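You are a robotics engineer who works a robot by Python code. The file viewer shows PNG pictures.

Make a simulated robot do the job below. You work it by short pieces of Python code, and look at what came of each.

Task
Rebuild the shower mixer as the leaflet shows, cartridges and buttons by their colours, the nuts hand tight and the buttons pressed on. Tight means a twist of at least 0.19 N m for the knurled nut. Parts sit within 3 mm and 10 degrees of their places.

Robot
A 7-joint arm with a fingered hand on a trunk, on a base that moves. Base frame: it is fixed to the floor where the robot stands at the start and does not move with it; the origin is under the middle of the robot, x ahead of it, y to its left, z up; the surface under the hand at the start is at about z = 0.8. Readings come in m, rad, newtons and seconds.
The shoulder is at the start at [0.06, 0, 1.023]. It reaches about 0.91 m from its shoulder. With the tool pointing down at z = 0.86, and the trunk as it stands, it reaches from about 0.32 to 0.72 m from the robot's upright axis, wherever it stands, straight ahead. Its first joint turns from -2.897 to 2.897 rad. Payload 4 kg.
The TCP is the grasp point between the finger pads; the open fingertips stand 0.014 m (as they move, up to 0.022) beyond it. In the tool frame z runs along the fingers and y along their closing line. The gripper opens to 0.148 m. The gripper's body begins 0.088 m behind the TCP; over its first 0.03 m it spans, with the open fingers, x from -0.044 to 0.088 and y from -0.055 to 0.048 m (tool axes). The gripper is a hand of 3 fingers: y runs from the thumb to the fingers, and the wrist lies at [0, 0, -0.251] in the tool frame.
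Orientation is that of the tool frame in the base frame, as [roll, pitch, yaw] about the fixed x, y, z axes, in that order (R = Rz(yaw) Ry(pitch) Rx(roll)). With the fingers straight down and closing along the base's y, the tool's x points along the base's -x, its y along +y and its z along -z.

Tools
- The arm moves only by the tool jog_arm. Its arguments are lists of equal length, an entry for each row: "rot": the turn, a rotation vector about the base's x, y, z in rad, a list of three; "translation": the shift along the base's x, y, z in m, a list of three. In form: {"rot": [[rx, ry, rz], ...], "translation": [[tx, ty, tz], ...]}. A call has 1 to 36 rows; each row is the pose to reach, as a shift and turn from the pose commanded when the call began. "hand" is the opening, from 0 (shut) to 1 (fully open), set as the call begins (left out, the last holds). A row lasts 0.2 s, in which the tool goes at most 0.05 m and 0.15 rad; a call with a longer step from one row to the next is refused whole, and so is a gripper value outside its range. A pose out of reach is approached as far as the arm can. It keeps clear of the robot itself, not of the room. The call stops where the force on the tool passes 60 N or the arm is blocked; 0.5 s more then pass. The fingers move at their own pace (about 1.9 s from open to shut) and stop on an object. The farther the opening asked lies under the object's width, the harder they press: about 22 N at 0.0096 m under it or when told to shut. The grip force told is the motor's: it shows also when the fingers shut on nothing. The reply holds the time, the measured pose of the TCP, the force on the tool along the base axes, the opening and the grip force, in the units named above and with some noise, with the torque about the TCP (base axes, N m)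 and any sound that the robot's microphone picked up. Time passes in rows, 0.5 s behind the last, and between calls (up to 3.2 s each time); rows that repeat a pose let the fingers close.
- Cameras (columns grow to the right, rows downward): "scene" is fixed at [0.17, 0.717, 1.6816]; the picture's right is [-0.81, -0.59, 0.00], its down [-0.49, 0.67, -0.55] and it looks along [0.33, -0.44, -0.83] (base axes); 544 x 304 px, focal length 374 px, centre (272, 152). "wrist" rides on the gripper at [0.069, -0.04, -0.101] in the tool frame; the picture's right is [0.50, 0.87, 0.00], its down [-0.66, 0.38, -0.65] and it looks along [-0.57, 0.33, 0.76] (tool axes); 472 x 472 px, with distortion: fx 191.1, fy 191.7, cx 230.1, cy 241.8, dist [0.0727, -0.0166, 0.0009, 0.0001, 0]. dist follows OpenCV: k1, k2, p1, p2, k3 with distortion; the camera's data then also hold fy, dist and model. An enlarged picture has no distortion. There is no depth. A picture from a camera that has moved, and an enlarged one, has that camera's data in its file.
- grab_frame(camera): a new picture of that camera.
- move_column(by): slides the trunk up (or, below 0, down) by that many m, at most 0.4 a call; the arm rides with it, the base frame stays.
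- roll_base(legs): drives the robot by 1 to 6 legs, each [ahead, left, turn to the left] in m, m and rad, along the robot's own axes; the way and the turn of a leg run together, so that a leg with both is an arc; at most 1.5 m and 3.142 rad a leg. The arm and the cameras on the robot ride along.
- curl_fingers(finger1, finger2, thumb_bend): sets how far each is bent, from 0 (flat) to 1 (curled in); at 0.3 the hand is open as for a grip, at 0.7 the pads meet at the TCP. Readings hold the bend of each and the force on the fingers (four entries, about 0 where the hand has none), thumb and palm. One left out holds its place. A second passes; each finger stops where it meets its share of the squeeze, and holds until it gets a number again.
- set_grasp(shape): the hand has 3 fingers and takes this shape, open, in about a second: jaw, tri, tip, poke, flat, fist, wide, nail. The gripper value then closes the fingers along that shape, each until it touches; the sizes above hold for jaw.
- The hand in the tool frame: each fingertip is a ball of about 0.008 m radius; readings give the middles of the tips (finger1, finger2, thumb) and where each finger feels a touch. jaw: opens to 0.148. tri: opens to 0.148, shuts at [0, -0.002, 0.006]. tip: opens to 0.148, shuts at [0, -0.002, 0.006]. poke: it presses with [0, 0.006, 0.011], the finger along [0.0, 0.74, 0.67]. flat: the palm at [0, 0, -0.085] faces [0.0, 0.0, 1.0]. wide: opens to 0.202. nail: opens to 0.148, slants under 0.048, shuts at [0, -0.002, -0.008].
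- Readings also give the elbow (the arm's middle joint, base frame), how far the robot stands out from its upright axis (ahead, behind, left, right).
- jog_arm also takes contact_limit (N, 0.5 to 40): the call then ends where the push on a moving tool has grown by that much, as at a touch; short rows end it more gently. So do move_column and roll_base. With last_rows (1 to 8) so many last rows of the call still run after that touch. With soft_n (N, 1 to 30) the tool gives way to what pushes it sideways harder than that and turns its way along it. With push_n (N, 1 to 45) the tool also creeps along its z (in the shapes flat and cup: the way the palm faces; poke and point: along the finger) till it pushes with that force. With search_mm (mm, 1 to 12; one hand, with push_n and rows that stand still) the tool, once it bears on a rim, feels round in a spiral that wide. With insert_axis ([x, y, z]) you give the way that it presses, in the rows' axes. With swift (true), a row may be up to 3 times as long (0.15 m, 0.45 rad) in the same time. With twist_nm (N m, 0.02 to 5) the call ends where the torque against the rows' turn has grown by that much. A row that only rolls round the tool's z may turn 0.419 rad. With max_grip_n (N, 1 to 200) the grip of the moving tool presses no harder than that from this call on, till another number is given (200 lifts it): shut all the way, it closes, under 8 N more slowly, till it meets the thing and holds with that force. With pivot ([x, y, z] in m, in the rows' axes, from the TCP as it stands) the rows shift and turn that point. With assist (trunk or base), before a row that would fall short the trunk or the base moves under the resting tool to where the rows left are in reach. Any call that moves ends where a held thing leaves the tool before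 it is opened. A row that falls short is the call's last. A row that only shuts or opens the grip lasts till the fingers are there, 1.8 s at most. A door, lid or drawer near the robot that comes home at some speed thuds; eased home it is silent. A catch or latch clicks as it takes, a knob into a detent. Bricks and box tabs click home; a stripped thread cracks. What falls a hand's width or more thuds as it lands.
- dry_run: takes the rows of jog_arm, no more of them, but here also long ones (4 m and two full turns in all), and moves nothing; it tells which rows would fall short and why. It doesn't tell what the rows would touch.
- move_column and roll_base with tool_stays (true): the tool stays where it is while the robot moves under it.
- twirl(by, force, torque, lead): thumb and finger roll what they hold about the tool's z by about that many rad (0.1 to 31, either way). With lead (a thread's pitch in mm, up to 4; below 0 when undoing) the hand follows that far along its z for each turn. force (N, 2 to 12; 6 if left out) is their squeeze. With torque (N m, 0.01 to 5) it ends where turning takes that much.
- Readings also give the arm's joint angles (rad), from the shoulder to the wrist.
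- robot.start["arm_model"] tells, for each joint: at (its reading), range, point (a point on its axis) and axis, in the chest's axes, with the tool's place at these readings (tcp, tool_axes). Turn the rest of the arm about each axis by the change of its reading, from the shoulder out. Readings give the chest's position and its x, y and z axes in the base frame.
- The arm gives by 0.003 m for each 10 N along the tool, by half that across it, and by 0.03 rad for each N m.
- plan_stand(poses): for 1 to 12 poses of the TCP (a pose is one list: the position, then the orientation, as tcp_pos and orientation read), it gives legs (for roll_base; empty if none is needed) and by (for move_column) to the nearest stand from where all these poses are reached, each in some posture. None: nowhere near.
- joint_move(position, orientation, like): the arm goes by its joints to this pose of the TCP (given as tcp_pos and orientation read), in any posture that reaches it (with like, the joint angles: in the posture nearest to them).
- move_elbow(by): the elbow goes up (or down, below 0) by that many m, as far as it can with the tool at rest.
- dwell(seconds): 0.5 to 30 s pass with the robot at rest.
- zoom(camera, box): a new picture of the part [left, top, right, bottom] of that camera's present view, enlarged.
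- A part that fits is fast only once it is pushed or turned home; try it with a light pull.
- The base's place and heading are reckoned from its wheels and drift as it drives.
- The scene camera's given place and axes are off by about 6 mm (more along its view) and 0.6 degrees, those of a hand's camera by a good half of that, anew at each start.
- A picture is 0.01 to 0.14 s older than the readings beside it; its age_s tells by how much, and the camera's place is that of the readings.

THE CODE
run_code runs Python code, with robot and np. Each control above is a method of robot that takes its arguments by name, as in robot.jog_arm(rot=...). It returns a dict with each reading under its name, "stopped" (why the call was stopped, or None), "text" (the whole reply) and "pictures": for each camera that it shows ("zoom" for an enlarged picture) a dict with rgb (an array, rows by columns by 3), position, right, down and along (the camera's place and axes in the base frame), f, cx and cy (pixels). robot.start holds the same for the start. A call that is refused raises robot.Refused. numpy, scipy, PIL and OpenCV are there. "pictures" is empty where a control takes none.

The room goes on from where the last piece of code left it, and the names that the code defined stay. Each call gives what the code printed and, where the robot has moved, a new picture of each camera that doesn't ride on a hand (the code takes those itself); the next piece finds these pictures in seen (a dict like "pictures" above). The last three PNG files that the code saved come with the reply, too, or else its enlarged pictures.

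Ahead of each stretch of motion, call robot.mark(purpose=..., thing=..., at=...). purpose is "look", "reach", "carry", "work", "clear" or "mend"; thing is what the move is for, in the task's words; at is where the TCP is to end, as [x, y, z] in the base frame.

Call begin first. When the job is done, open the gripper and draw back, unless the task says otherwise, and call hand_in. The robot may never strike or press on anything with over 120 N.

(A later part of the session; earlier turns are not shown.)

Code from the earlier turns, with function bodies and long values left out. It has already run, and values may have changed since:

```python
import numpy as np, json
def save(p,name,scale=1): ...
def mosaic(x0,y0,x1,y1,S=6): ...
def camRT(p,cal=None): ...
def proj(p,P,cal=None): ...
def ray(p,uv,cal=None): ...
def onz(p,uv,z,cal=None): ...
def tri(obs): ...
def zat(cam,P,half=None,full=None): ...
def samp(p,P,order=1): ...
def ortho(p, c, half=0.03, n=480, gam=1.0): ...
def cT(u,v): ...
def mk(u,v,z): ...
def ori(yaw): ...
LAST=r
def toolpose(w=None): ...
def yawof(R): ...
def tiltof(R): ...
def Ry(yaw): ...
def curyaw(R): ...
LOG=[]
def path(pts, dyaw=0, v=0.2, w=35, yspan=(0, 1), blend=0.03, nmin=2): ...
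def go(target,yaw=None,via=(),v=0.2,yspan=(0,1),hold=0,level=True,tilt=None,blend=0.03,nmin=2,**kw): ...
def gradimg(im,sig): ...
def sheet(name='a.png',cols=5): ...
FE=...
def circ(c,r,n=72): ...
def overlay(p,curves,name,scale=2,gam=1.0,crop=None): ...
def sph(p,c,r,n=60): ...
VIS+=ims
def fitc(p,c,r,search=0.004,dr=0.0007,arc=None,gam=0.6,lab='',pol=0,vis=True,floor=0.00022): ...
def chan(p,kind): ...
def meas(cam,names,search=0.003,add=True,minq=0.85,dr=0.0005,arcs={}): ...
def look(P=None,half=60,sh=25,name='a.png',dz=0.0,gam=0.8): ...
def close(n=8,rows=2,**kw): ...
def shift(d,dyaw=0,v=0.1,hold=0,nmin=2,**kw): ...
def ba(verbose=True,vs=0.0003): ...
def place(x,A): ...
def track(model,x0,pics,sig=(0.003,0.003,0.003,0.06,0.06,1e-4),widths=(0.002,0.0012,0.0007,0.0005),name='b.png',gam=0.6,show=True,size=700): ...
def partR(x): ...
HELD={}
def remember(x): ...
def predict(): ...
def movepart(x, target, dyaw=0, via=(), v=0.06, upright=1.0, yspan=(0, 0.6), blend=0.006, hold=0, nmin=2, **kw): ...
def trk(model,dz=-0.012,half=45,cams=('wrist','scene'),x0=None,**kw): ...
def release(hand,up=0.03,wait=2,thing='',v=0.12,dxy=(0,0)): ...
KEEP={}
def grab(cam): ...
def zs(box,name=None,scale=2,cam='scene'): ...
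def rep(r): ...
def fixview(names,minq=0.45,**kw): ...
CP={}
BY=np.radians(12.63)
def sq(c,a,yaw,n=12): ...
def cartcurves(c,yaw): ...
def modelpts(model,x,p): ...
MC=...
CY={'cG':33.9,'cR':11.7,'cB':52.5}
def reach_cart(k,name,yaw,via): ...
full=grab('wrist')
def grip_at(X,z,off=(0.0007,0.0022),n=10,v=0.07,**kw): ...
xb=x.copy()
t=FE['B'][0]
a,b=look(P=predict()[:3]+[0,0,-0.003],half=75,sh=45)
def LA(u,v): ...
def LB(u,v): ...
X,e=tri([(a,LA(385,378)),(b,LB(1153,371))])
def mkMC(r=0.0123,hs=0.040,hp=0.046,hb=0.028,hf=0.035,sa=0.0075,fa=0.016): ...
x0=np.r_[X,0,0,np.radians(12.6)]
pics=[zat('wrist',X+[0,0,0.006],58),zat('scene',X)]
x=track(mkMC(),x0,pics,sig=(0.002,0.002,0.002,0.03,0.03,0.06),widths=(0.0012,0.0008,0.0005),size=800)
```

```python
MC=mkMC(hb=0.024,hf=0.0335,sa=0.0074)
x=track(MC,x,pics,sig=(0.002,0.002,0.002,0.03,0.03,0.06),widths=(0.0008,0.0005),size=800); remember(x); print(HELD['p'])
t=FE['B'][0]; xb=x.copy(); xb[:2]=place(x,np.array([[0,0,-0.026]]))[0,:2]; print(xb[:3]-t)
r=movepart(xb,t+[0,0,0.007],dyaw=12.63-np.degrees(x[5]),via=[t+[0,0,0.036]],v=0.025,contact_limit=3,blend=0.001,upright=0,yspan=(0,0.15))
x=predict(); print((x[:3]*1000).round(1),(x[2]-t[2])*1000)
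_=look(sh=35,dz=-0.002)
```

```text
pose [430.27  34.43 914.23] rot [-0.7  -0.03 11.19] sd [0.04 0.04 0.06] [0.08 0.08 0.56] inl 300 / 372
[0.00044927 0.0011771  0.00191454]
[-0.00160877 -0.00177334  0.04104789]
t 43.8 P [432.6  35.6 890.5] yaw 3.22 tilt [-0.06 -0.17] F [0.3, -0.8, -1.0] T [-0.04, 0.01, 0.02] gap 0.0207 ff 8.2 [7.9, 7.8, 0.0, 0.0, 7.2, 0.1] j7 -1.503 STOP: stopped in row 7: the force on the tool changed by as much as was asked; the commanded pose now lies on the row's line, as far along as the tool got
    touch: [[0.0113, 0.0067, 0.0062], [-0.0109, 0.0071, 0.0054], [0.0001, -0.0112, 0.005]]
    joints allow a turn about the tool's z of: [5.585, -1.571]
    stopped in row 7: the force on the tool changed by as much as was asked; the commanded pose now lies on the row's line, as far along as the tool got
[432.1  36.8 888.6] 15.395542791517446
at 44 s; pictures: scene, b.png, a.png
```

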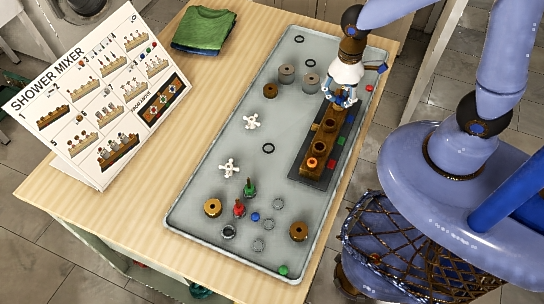

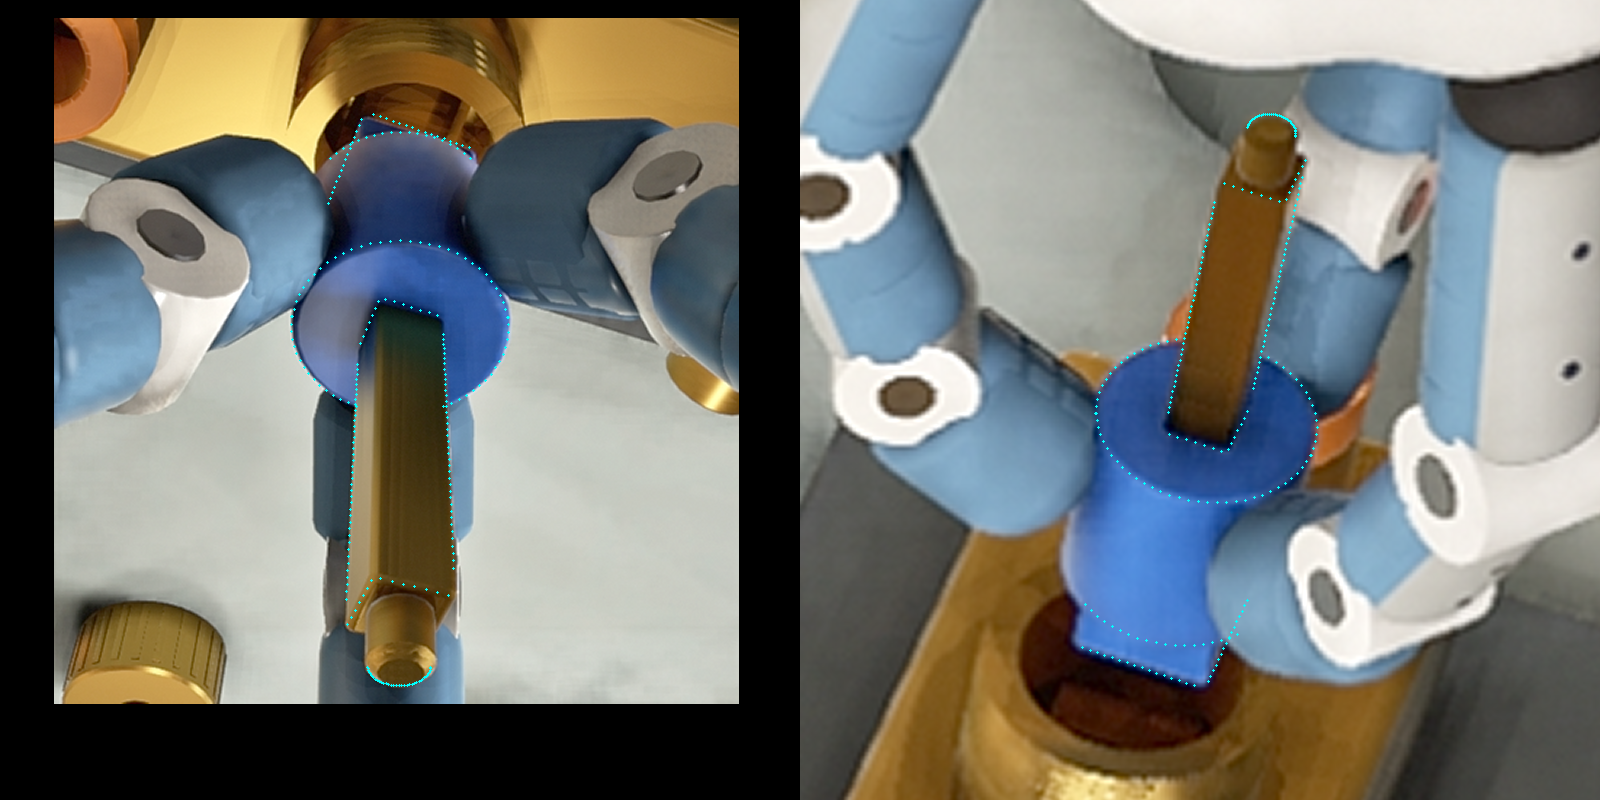

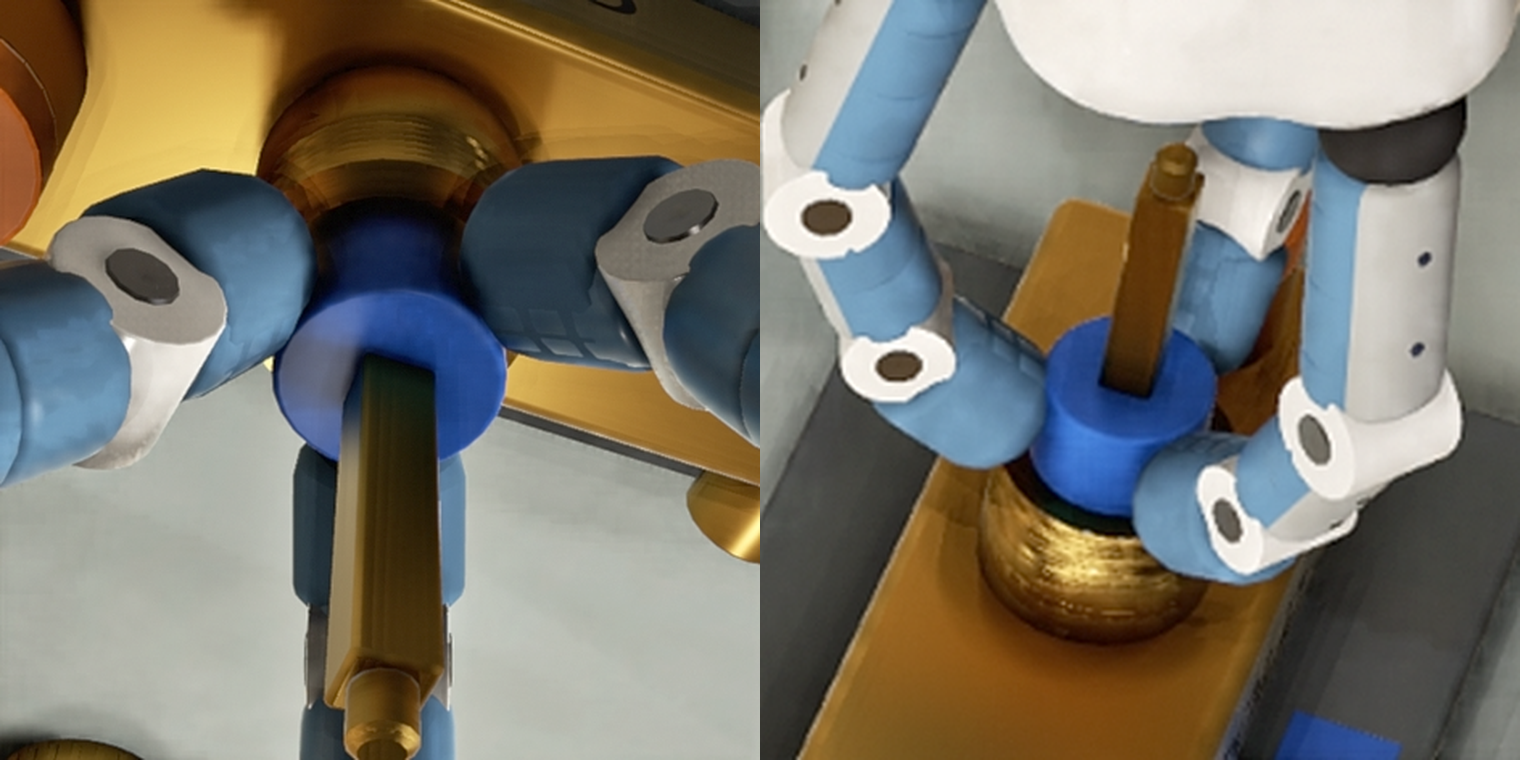

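```python
r=shift([0,0,-0.008],v=0.012,contact_limit=3)
x=trk(MC,dz=0.01,half=62,sig=(0.001,0.001,0.001,0.03,0.03,0.06),widths=(0.001,0.0007,0.0005)); print((x[2]-t[2])*1000)
```

```text
t 44.9 P [432.9  35.3 890.5] yaw 3.21 tilt [-0.09 -0.13] F [-0.6, -0.1, 2.0] T [0.02, 0.03, -0.02] gap 0.0197 ff 8.1 [10.6, 7.3, 0.1, 0.1, 6.9, 0.2] j7 -1.506 STOP: stopped in row 3: the force on the tool changed by as much as was asked; the commanded pose now lies on the row's line, as far along as the tool got
    touch: [[0.0106, 0.0072, 0.0081], [-0.0107, 0.0074, 0.0057], [0.0, -0.0115, 0.0057]]
    joints allow a turn about the tool's z of: [4.712, -1.571]
    stopped in row 3: the force on the tool changed by as much as was asked; the commanded pose now lies on the row's line, as far along as the tool got
pred [432.38  36.43 888.58] [-0.66  0.11 12.5 ]
pose [432.39  36.06 888.92] rot [-0.07  0.94 11.1 ] sd [0.05 0.04 0.06] [0.08 0.09 0.55] inl 264 / 330
in tool [0.46 0.8  1.58]
15.736458186239588
at 45 s; pictures: scene, b.png
```

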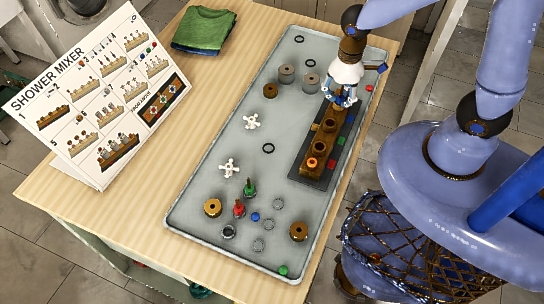

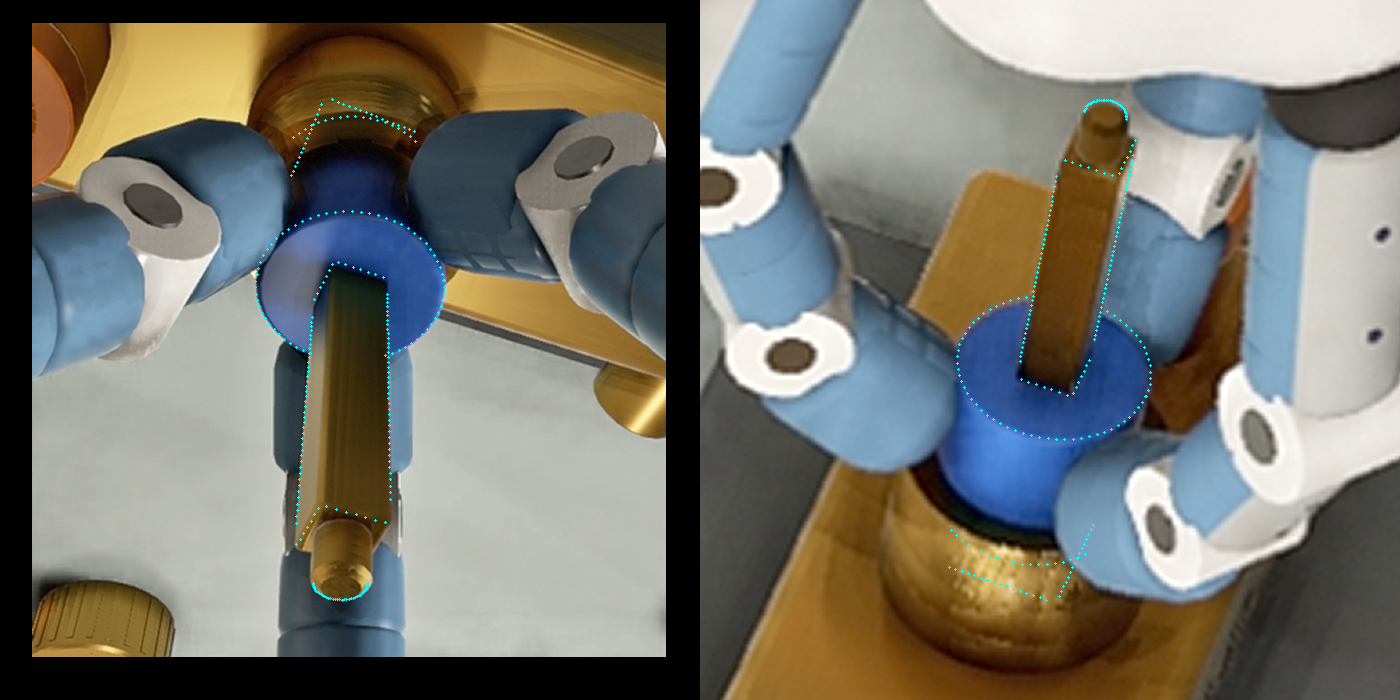

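```python
r=release(0.27,0.062,thing='blue cartridge')
fixview(['G'],minq=0.4); VIS.clear()
MCs=[m for m in MC if not(m[0]=='b' and m[2]<0) and not(m[0]=='c' and m[2]<0)]
t=FE['B'][0]
a,b=look(P=t+[0,0,0.02],half=45,sh=30)
X,e=None,None
```

```text
t 47.4 P [433.7  35.3 951.9] yaw 3.36 tilt [ 0.21 -0.33] F [-0.1, -1.1, 0.0] T [0.03, -0.02, 0.02] gap 0.0385 ff 0.0 [0.0, 0.0, 0.0, 0.0, 0.0, 0.1] j7 -1.515  
    joints allow a turn about the tool's z of: [4.538, -1.396]
wrist G [415.1  116.97 873.18] d 26.04 q 0.36 dev [ 1.82 -1.91]
VOFF [0. 0. 0.]
at 47 s; pictures: scene, a.png
```

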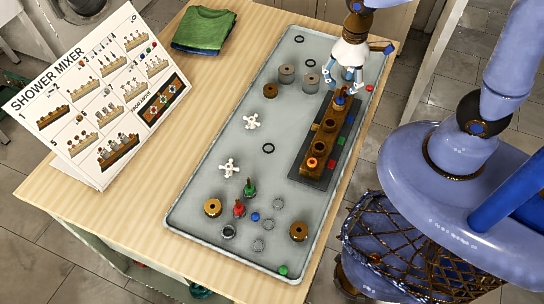

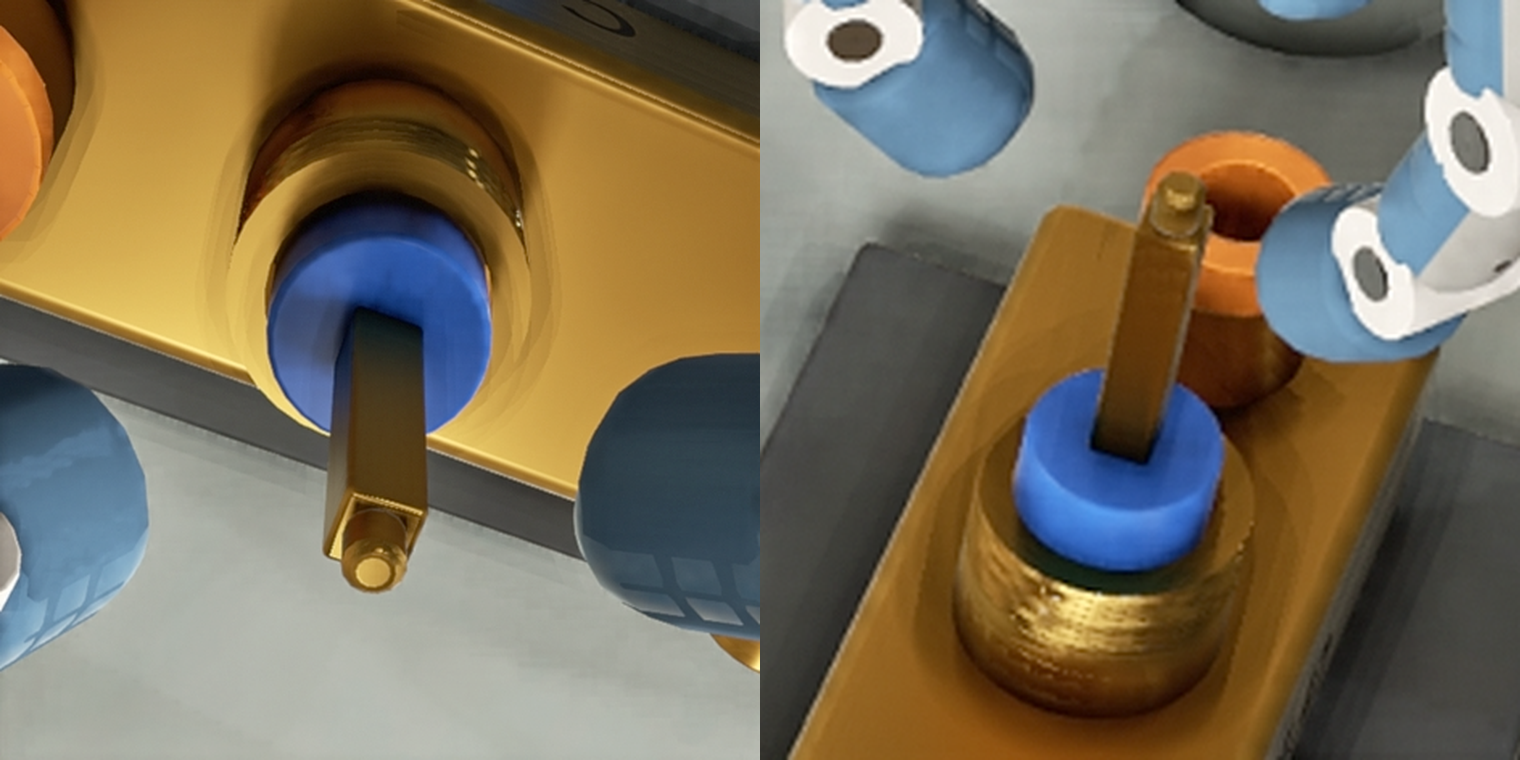

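```python
X,e=tri([(a,LA(375,572)),(b,LB(1181,186))]); print('pin',(X*1000).round(1),e)
x=trk(MCs,dz=0.02,half=40,x0=np.r_[t[:2],X[2]-0.046,0,0,BY],sig=(0.001,0.001,0.001,0.03,0.03,0.06),widths=(0.001,0.0007,0.0005)); print((x[2]-t[2])*1000)
```

```text
pin [432.5  36.6 929.4] [0.32, 0.32]
pred [431.89  35.88 883.41] [ 0.    0.   12.63]
pose [432.22  35.99 883.71] rot [ 0.17 -0.35 12.51] sd [0.05 0.04 0.1 ] [0.1  0.12 0.56] inl 251 / 297
in tool [ 1.67  1.15 68.18]
10.523729326079811
at 47 s; pictures: b.png
```

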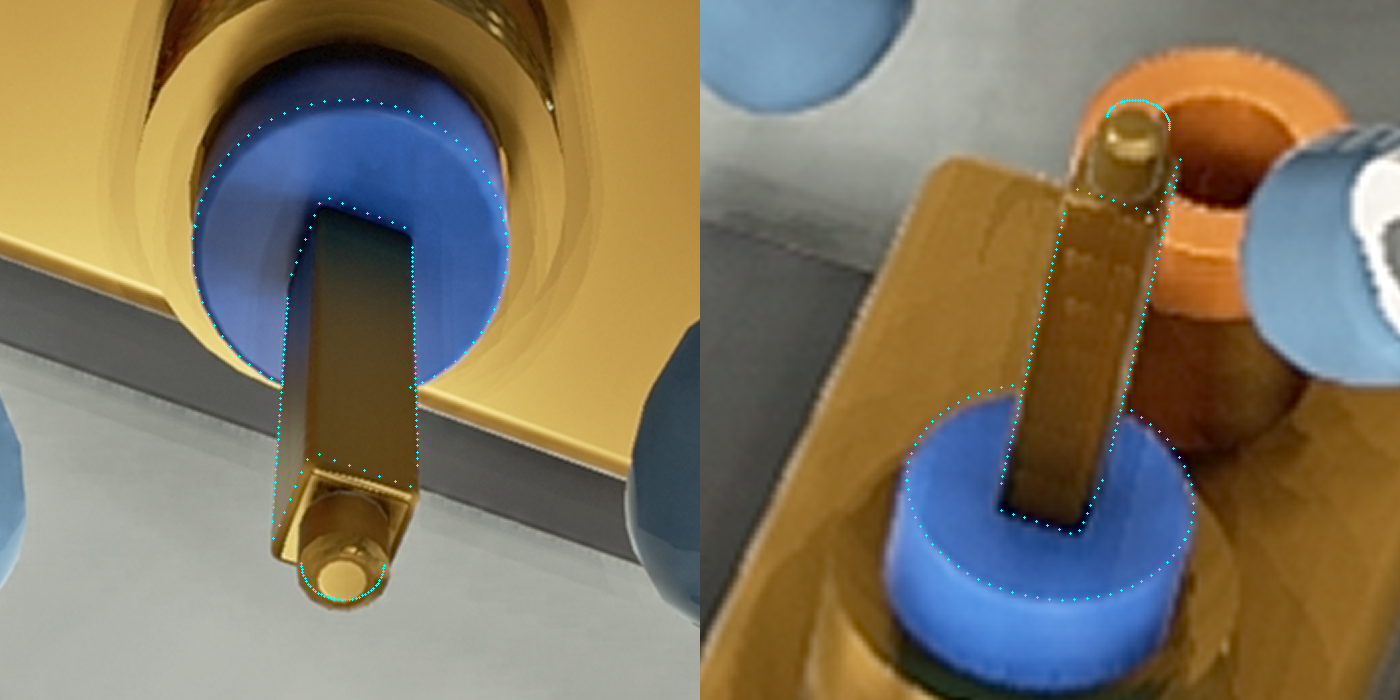

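```python
MCp=MCs+[('s',0.0123,-0.018,-0.002)]
def reach_cart(k,name,yaw,via):
    c=CP[k]; robot.mark(purpose='reach',thing=name+' cartridge',at=[c[0],c[1],0.842])
    off=Ry(yaw)@np.array([0.0005,0.0015,0]); h=np.r_[c[:2]-off[:2],0.875]
    r=go(h,yaw=yaw,via=list(via)+[np.r_[h[:2],0.925]],hold=1,yspan=(0.1,0.75),blend=0.015)
    x0=np.r_[c[:2],0.8378,0,0,np.radians(CY[k])]
    return trk(MCp,dz=0.015,half=50,x0=x0,cams=('wrist',),sig=(0.002,0.002,0.0005,0.01,0.01,0.06))
P,R=toolpose()
x=reach_cart('cG','green',42.6,[P+[0.008,0.06,0.004]])
```

```text
t 50.0 P [481.5 391.  875.4] yaw 42.56 tilt [-0.12 -0.08] F [-0.3, -0.2, -0.5] T [0.04, 0.04, 0.0] gap 0.0385 ff 0.0 [0.0, 0.1, 0.0, 0.0, 0.1, 0.0] j7 -1.34  
    joints allow a turn about the tool's z of: [5.061, -2.094]
pred [480.17 391.31 837.8 ] [ 0.   0.  33.9]
pose [481.27 390.07 837.37] rot [-0.18  0.04 33.73] sd [0.07 0.17 0.29] [0.15 0.1  1.41] inl 160 / 215
in tool [ 0.69 -0.56 38.08]
at 50 s; pictures: scene, b.png
```

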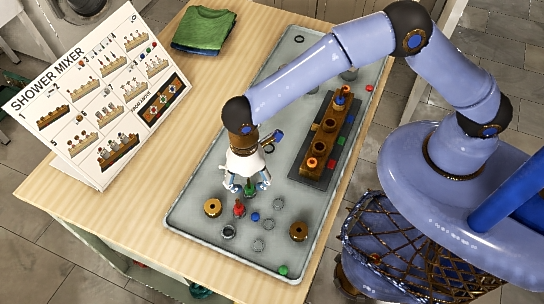

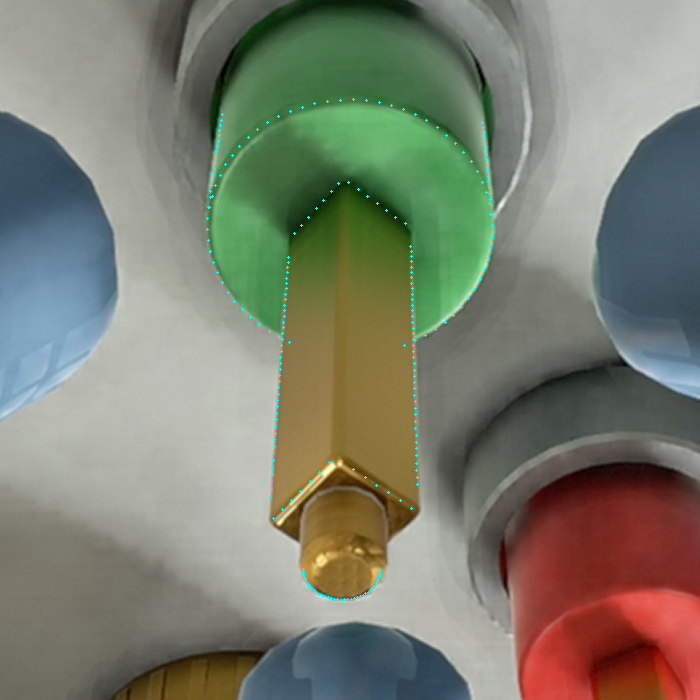

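```python
xb=x.copy()
grip_at(x,0.8425,off=(0.0005,0.0015))
x=trk(MCs,dz=0.015,half=70,x0=xb,cams=('wrist',),sig=(0.002,0.002,0.0004,0.02,0.02,0.04),widths=(0.003,0.002,0.0012,0.0007,0.0005),show=False)
t=FE['G'][0]; robot.mark(purpose='carry',thing='green cartridge',at=[t[0],t[1],0.89])
r=movepart(x,t+[0,0,0.042],dyaw=12.63-np.degrees(x[5]),via=[x[:3]+[0,0,0.095],t+[0.015,0.05,0.065]],v=0.2,blend=0.03,yspan=(0.2,0.9),hold=1,upright=0.5)
fixview(['G'],minq=0.38); sheet('c.png')
x=trk(MC,dz=0.006,half=60,sig=(0.002,0.002,0.002,0.03,0.03,0.06),widths=(0.002,0.0012,0.0008,0.0005),size=800)
```

```text
t 51.0 P [481.3 388.3 843.2] yaw 42.48 tilt [-0.14 -0.04] F [-0.7, -0.1, 0.4] T [0.0, 0.01, 0.01] gap 0.0385 ff 0.1 [0.0, 0.0, 0.0, 0.1, 0.1, 0.0] j7 -1.332  
    joints allow a turn about the tool's z of: [5.061, -2.094]
t 52.4 P [481.4 388.4 843.3] yaw 42.47 tilt [-0.13 -0.02] F [0.2, 0.8, -0.1] T [0.0, 0.05, 0.01] gap 0.0201 ff 10.1 [9.3, 9.1, 0.0, 0.0, 8.9, 0.1] j7 -1.332  
    mean force: [-0.21, 0.22, 0.31]
    touch: [[0.0099, 0.0068, 0.0062], [-0.0113, 0.0073, 0.0063], [0.0004, -0.011, 0.0065]]
    joints allow a turn about the tool's z of: [5.061, -2.094]
[[0.0148, 0.0098, 0.0065], [-0.0157, 0.0091, 0.0064], [0.0005, -0.0169, 0.0055]]
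pred [481.27 390.07 837.37] [-0.18  0.04 33.73]
pose [480.94 389.94 837.97] rot [-0.85  0.82 31.41] sd [0.07 0.16 0.22] [0.22 0.13 1.66] inl 118 / 175
in tool [-0.74  1.45  5.35]
t 54.8 P [412.1 115.6 919.9] yaw 23.79 tilt [0.66 0.92] F [-0.2, -0.5, -0.1] T [0.0, -0.01, 0.0] gap 0.02 ff 9.9 [9.2, 9.1, 0.0, 0.1, 8.6, 0.0] j7 -1.623  
    touch: [[0.0096, 0.0065, 0.0057], [-0.011, 0.0078, 0.0056], [-0.0003, -0.0112, 0.0058]]
    joints allow a turn about the tool's z of: [4.538, -1.396]
wrist G [413.1  118.54 873.18] d 26.04 q 0.5 dev [-0.17 -0.34]
VOFF [ 0.17  0.34 -0.  ]
pred [412.46 117.61 914.58] [ 0.34  0.25 12.74]
pose [412.19 117.14 915.24] rot [ 0.43  0.28 12.14] sd [0.04 0.04 0.05] [0.08 0.08 0.86] inl 299 / 375
in tool [-0.31  1.14  4.67]
at 55 s; pictures: scene, c.png, b.png
```

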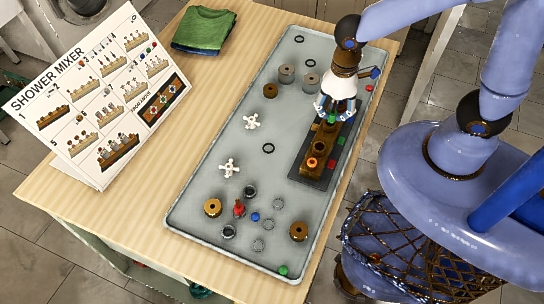

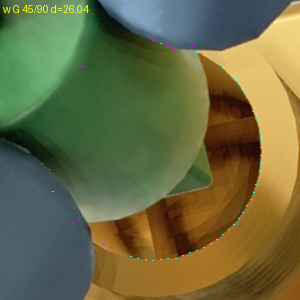

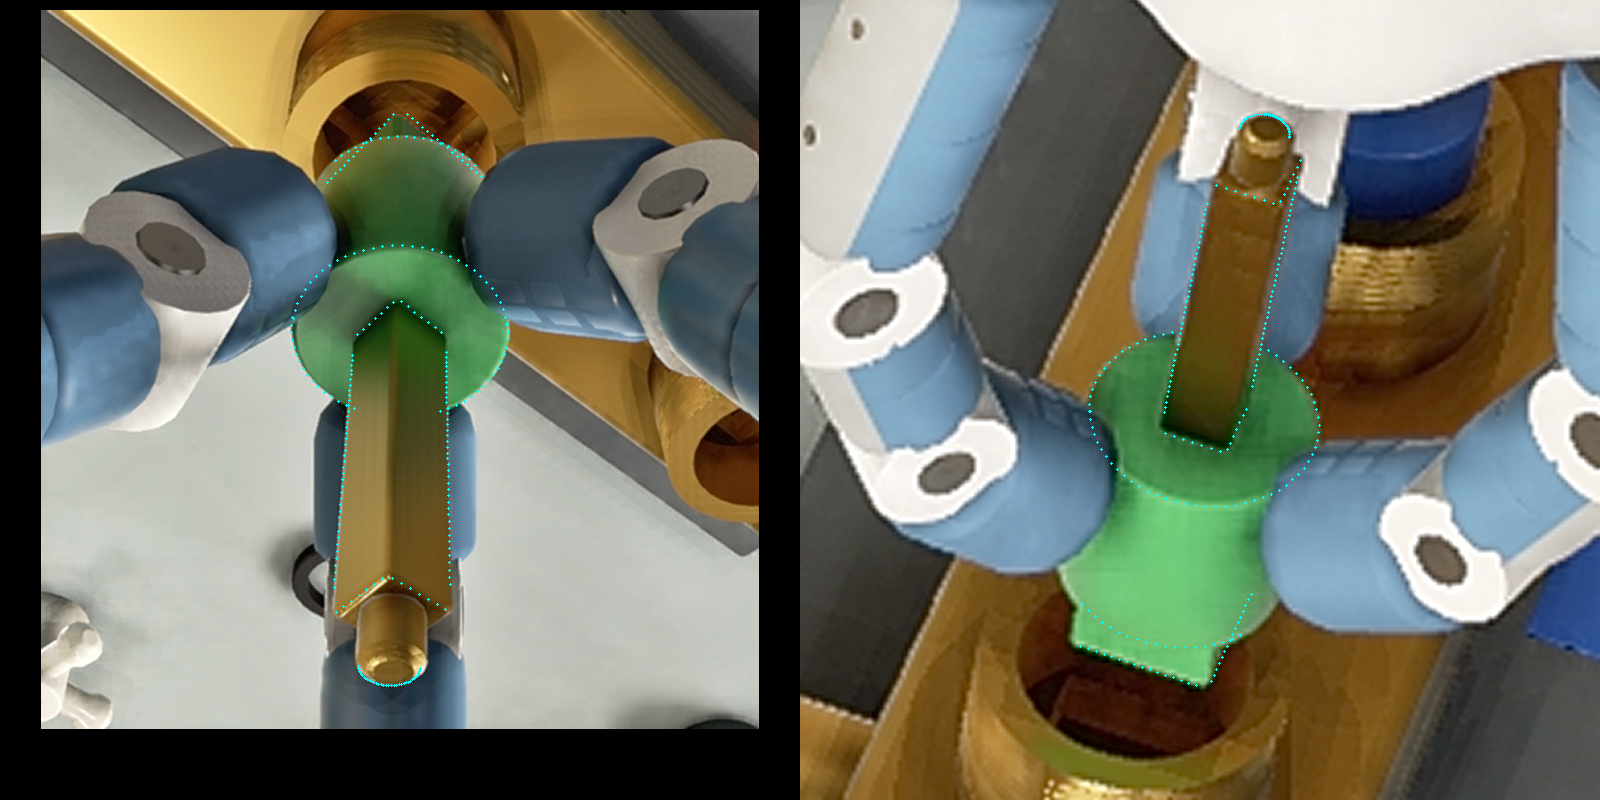

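```python
def insert_cart(x,t):
    xb=x.copy(); xb[:2]=place(x,np.array([[0,0,-0.026]]))[0,:2]; print(xb[:3]-t)
    r=movepart(xb,t+[0,0,0.009],dyaw=12.63-np.degrees(x[5]),via=[t+[0,0,0.036]],v=0.025,contact_limit=3,blend=0.001,upright=0,yspan=(0,0.15))
    print(r['text'].split('touch')[-1][:100])
    x=trk(MCs,dz=0.01,half=62,sig=(0.001,0.001,0.001,0.03,0.03,0.06),widths=(0.0015,0.001,0.0007,0.0005)); print('above boss',(x[2]-t[2])*1000); return x
x=insert_cart(x,t)
```

```text
[-0.00121305 -0.00154655  0.04205849]
t 56.5 P [416.6 118.4 900.6] yaw 24.33 tilt [0.46 0.67] F [-0.7, 0.0, -0.7] T [-0.02, 0.06, 0.02] gap 0.0202 ff 10.2 [10.2, 8.9, 0.0, 0.1, 8.4, 0.0] j7 -1.606 STOP: stopped in row 5: the force on the tool changed by as much as was asked; the commanded pose now lies on the row's line, as far along as the tool got
    touch: [[0.0108, 0.0064, 0.0063], [-0.0114, 0.007, 0.006], [0.0001, -0.01, 0.0069]]
    joints allow a turn about the tool's z of: [4.712, -1.396]
    stopped in row 5: the force on the tool changed by as much as was asked; the commanded pose now lies on the row's line, as far along as the tool got
: [[0.0108, 0.0064, 0.0063], [-0.0114, 0.007, 0.006], [0.0001, -0.01, 0.0069]]
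joint angles: [-0.119
pred [416.43 119.59 895.98] [ 0.17  0.47 12.67]
pose [416.01 119.47 896.32] rot [-0.71  1.72  7.08] sd [0.06 0.06 0.07] [0.13 0.12 1.48] inl 204 / 253
in tool [0.11 1.21 4.33]
above boss 23.1389072487036
at 56 s; pictures: scene, b.png
```

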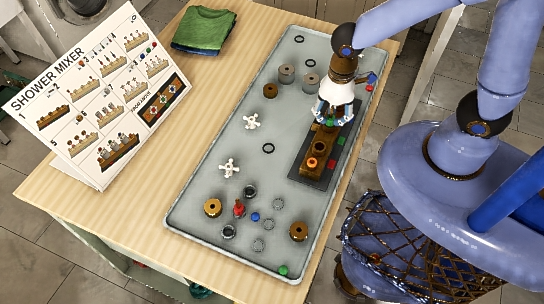

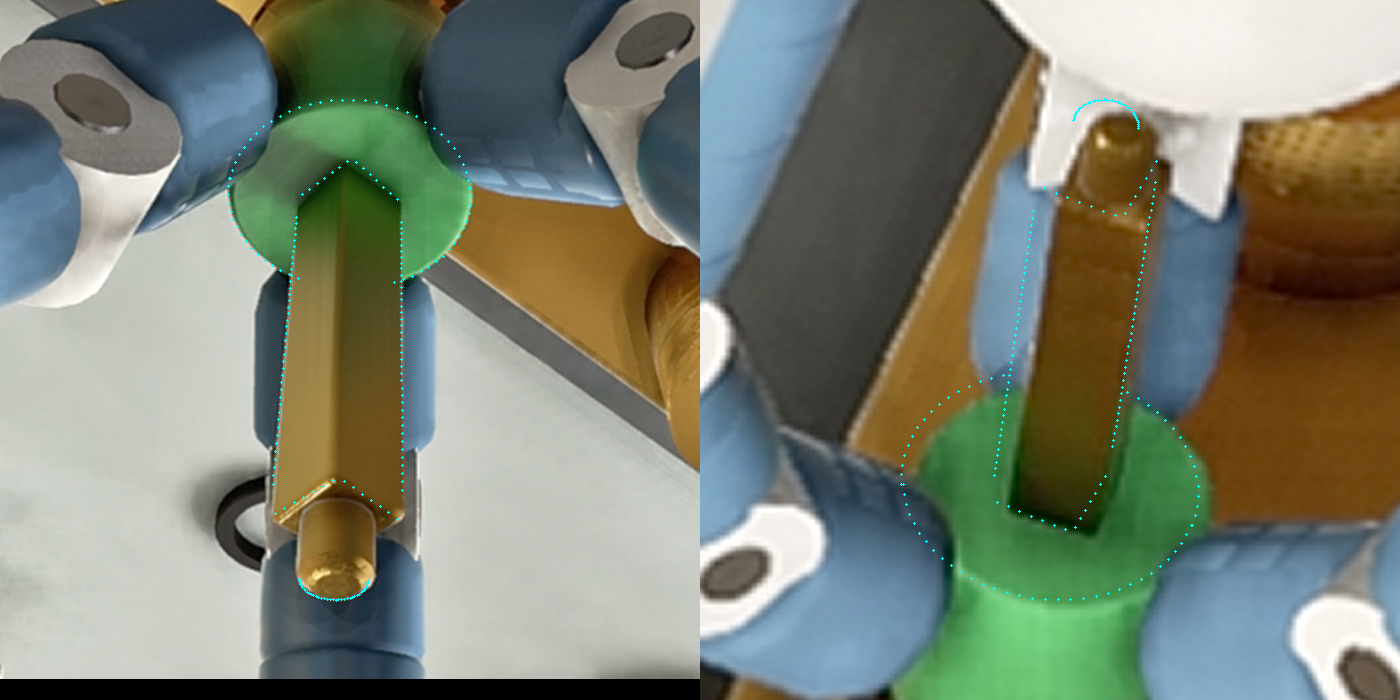

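```python
print(LAST['joint angles'],LAST['chest position'],LAST['elbow'],LAST['tcp_pos'])
x0=predict(); x0[0]-=0.0012; x0[5]=BY
xs=trk(MCs,dz=0.01,cams=('scene',),x0=x0,sig=(0.002,0.002,0.0004,0.01,0.01,0.03),widths=(0.0015,0.001,0.0007,0.0005),size=600)
m=meas('wrist',['R'],add=False); sheet('c.png')
_=look(P=t+[0,0,0.01],half=60,sh=25)
```

```text
[-0.119, 0.112, 0.25, 2.241, -0.03, 0.78, -1.606] [0.0448, 0.0006, 1.0229] [0.1733, 0.0173, 1.3552] [0.4149, 0.1183, 0.9025]
pred [414.81 119.47 896.32] [-0.72  1.71 12.63]
pose [414.41 119.81 896.31] rot [-0.68  1.51 12.84] sd [0.15 0.34 0.39] [0.23 0.16 1.04] inl 123 / 138
in tool [1.43 2.17 4.33]
wrist R [396.55 201.11 873.18] d 25.73 q 0.62 dev [ 1.91 -1.01]
at 56 s; pictures: b.png, c.png, a.png
```

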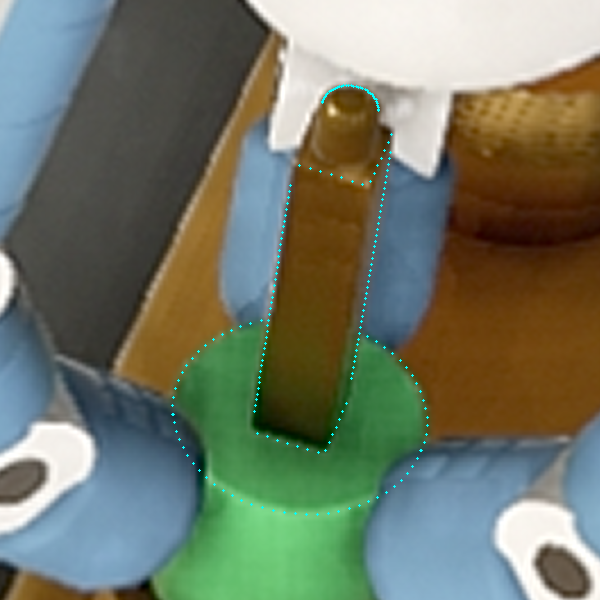

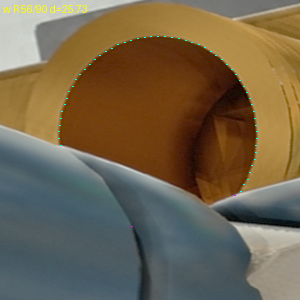

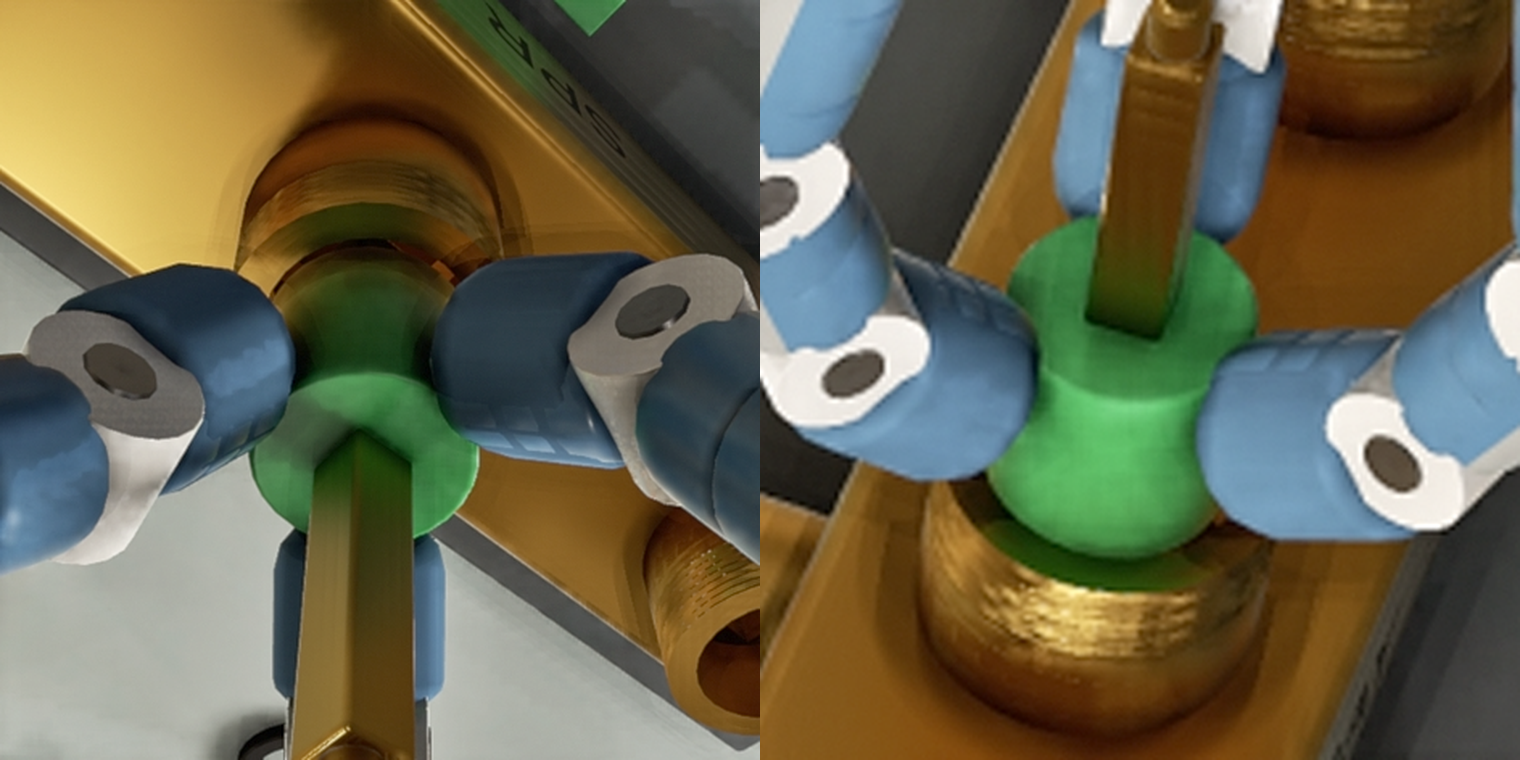

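```python
for l in LOG: print((l[1]*1000).round(1),((l[0]-l[1])*1000).round(1))
print(np.std([l[0]-l[1] for l in LOG],0),np.mean([l[0]-l[1] for l in LOG],0))
print(toolpose()[0])
```

```text
[ 433.1 -252.2  895.4] [-0.6  1.2 -0. ]
[ 430.  -253.2  855.8] [0.1 0.3 0.4]
[ 433.1 -249.   830.9] [ 0.9 -1.6 -0.4]
[ 434.3 -250.9  830.5] [1.1 0.1 0.8]
[ 434.3 -251.1  830.5] [1.1 0.2 0.8]
[ 434.3 -251.   830.5] [1.  0.1 0.8]
[444.7 -13.2 902.4] [-0.4 -0.2  0.6]
[443.2 -15.3 894.9] [ 0.4 -1.4  1.1]
[443.4 -15.4 894.6] [ 0.4 -1.3  1. ]
[442.8 -16.1 877.1] [ 0.7 -2.3  0.8]
[443.9 -18.5 912.8] [ 0.3  0.6 -0.3]
[605.5 308.2 861.9] [ 0.1 -2.2  0.2]
[606.  306.4 830. ] [ 1.6 -3.4  0.6]
[606.  306.6 830.2] [ 1.6 -3.4  0.6]
[387.1 249.4 899.5] [ 0.7 -0.8  0.4]
[387.2 252.  876.2] [ 0.4 -1.2  1.3]
[386.9 252.  915.1] [ 1.6 -0.5 -0.2]
[455.8 506.4 876.6] [ 0.1 -1.2  1.5]
[458.1 507.7 839. ] [-0.5 -1.   1. ]
[457.9 507.7 839.2] [-0.5 -1.   1. ]
[431.   32.7 916.2] [0.4 0.8 1.1]
[432.6  35.6 890.5] [ 0.2 -0.9  1.4]
[432.9  35.3 890.5] [ 0.2 -0.9  1.4]
[433.7  35.3 951.9] [-0.4 -1.1  0.3]
[481.5 391.  875.4] [-0.6 -0.7  0.7]
[481.3 388.3 843.2] [0.9 0.2 0.4]
[481.4 388.4 843.3] [0.8 0.2 0.3]
[412.1 115.6 919.9] [ 0.2 -0.1  1.1]
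[416.6 118.4 900.6] [-1.7 -0.1  1.9]
[0.00073503 0.00111258 0.00054812] [ 0.00035127 -0.00073459  0.00070707]
[0.4165754  0.11836385 0.90064049]
at 56 s; pictures: none, as the robot has not moved
```

```python
P,R=toolpose()
r=go(P+[-0.001,-0.0008,-0.015],via=[P+[-0.001,-0.0008,-0.002]],v=0.02,level=False,blend=0.001,contact_limit=3.5)
def scene_cart(t,h,yaw=BY,name='b.png',w=(0.003,0.002,0.001,0.0007,0.0005)):
    x=track(MCs,np.r_[t[:2],t[2]+h,0,0,yaw],[zat('scene',t+[0,0,0.03])],sig=(0.0004,0.0004,0.003,0.01,0.01,0.04),widths=w,size=600,name=name); print('above boss',round((x[2]-t[2])*1000,2)); return x
x=scene_cart(t,predict()[2]-t[2])
```

```text
t 58.0 P [413.  118.  890.8] yaw 24.32 tilt [0.54 0.73] F [-0.2, 0.1, 1.6] T [0.01, 0.05, -0.02] gap 0.0198 ff 9.9 [11.7, 9.9, 0.1, 0.0, 9.2, 0.0] j7 -1.597 STOP: stopped in row 4: the force on the tool changed by as much as was asked; the commanded pose now lies on the row's line, as far along as the tool got
    touch: [[0.0108, 0.0072, 0.0076], [-0.0106, 0.0071, 0.0068], [0.0004, -0.0108, 0.0063]]
    joints allow a turn about the tool's z of: [4.712, -1.396]
    stopped in row 4: the force on the tool changed by as much as was asked; the commanded pose now lies on the row's line, as far along as the tool got
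pose [414.18 119.22 884.52] rot [-0.21  0.11 15.93] sd [0.17 0.36 0.5 ] [0.22 0.19 1.17] inl 127 / 154
above boss 11.33
at 58 s; pictures: scene, b.png
```

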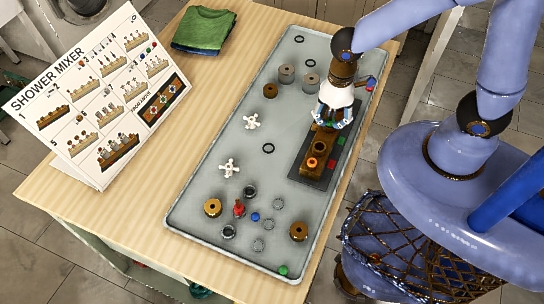

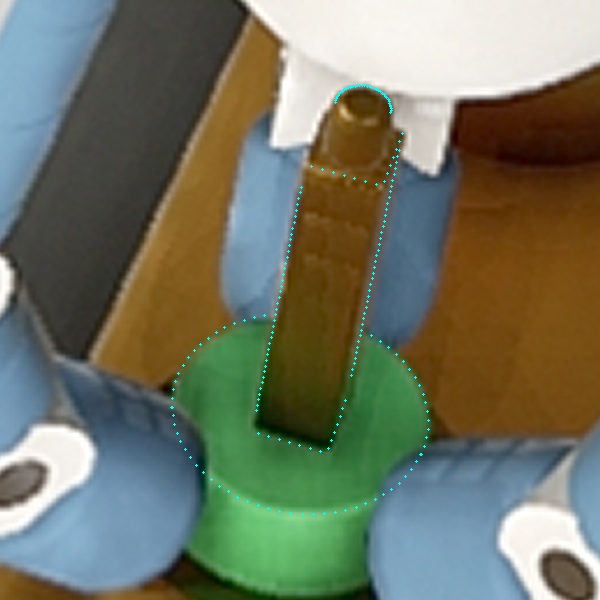

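```python
r=release(0.27,0.063,thing='green cartridge')
m=meas('wrist',['R'],add=False); VIS.clear()
P,R=toolpose()
x=reach_cart('cR','red',42.6,[P+[0.008,0.06,0.004]])
xg=scene_cart(FE['G'][0],0.0103,name='a.png'); xg=scene_cart(FE['B'][0],0.0103,name='c.png')
```

```text
t 60.3 P [415.2 119.2 953.4] yaw 24.42 tilt [0.71 0.74] F [-0.2, -0.2, 0.4] T [0.01, 0.02, -0.01] gap 0.0407 ff 0.0 [0.1, 0.0, 0.0, 0.1, 0.1, 0.1] j7 -1.639  
    joints allow a turn about the tool's z of: [4.538, -1.222]
wrist R [395.54 203.17 873.18] d 26.02 q 0.56 dev [0.9  1.05]
t 62.8 P [467.7 450.3 874.5] yaw 42.47 tilt [-0.19 -0.61] F [-0.2, -0.2, -0.4] T [0.01, 0.02, 0.0] gap 0.0408 ff 0.1 [0.0, 0.1, 0.0, 0.1, 0.1, 0.0] j7 -1.237  
    joints allow a turn about the tool's z of: [4.712, -1.92]
pred [467.16 449.83 837.8 ] [ 0.   0.  11.7]
pose [467.75 448.77 837.45] rot [-0.07  0.1  13.68] sd [0.07 0.19 0.3 ] [0.14 0.09 1.29] inl 164 / 210
in tool [ 0.63 -0.98 37.08]
pose [413.27 118.83 882.59] rot [-0.1  -0.29 16.92] sd [0.17 0.37 0.51] [0.23 0.2  1.21] inl 117 / 149
above boss 9.4
pose [431.96  35.9  883.5 ] rot [ 0.4   0.24 11.69] sd [0.16 0.37 0.46] [0.47 0.28 1.06] inl 102 / 112
above boss 10.32
at 63 s; pictures: scene, b.png, a.png, c.png
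```

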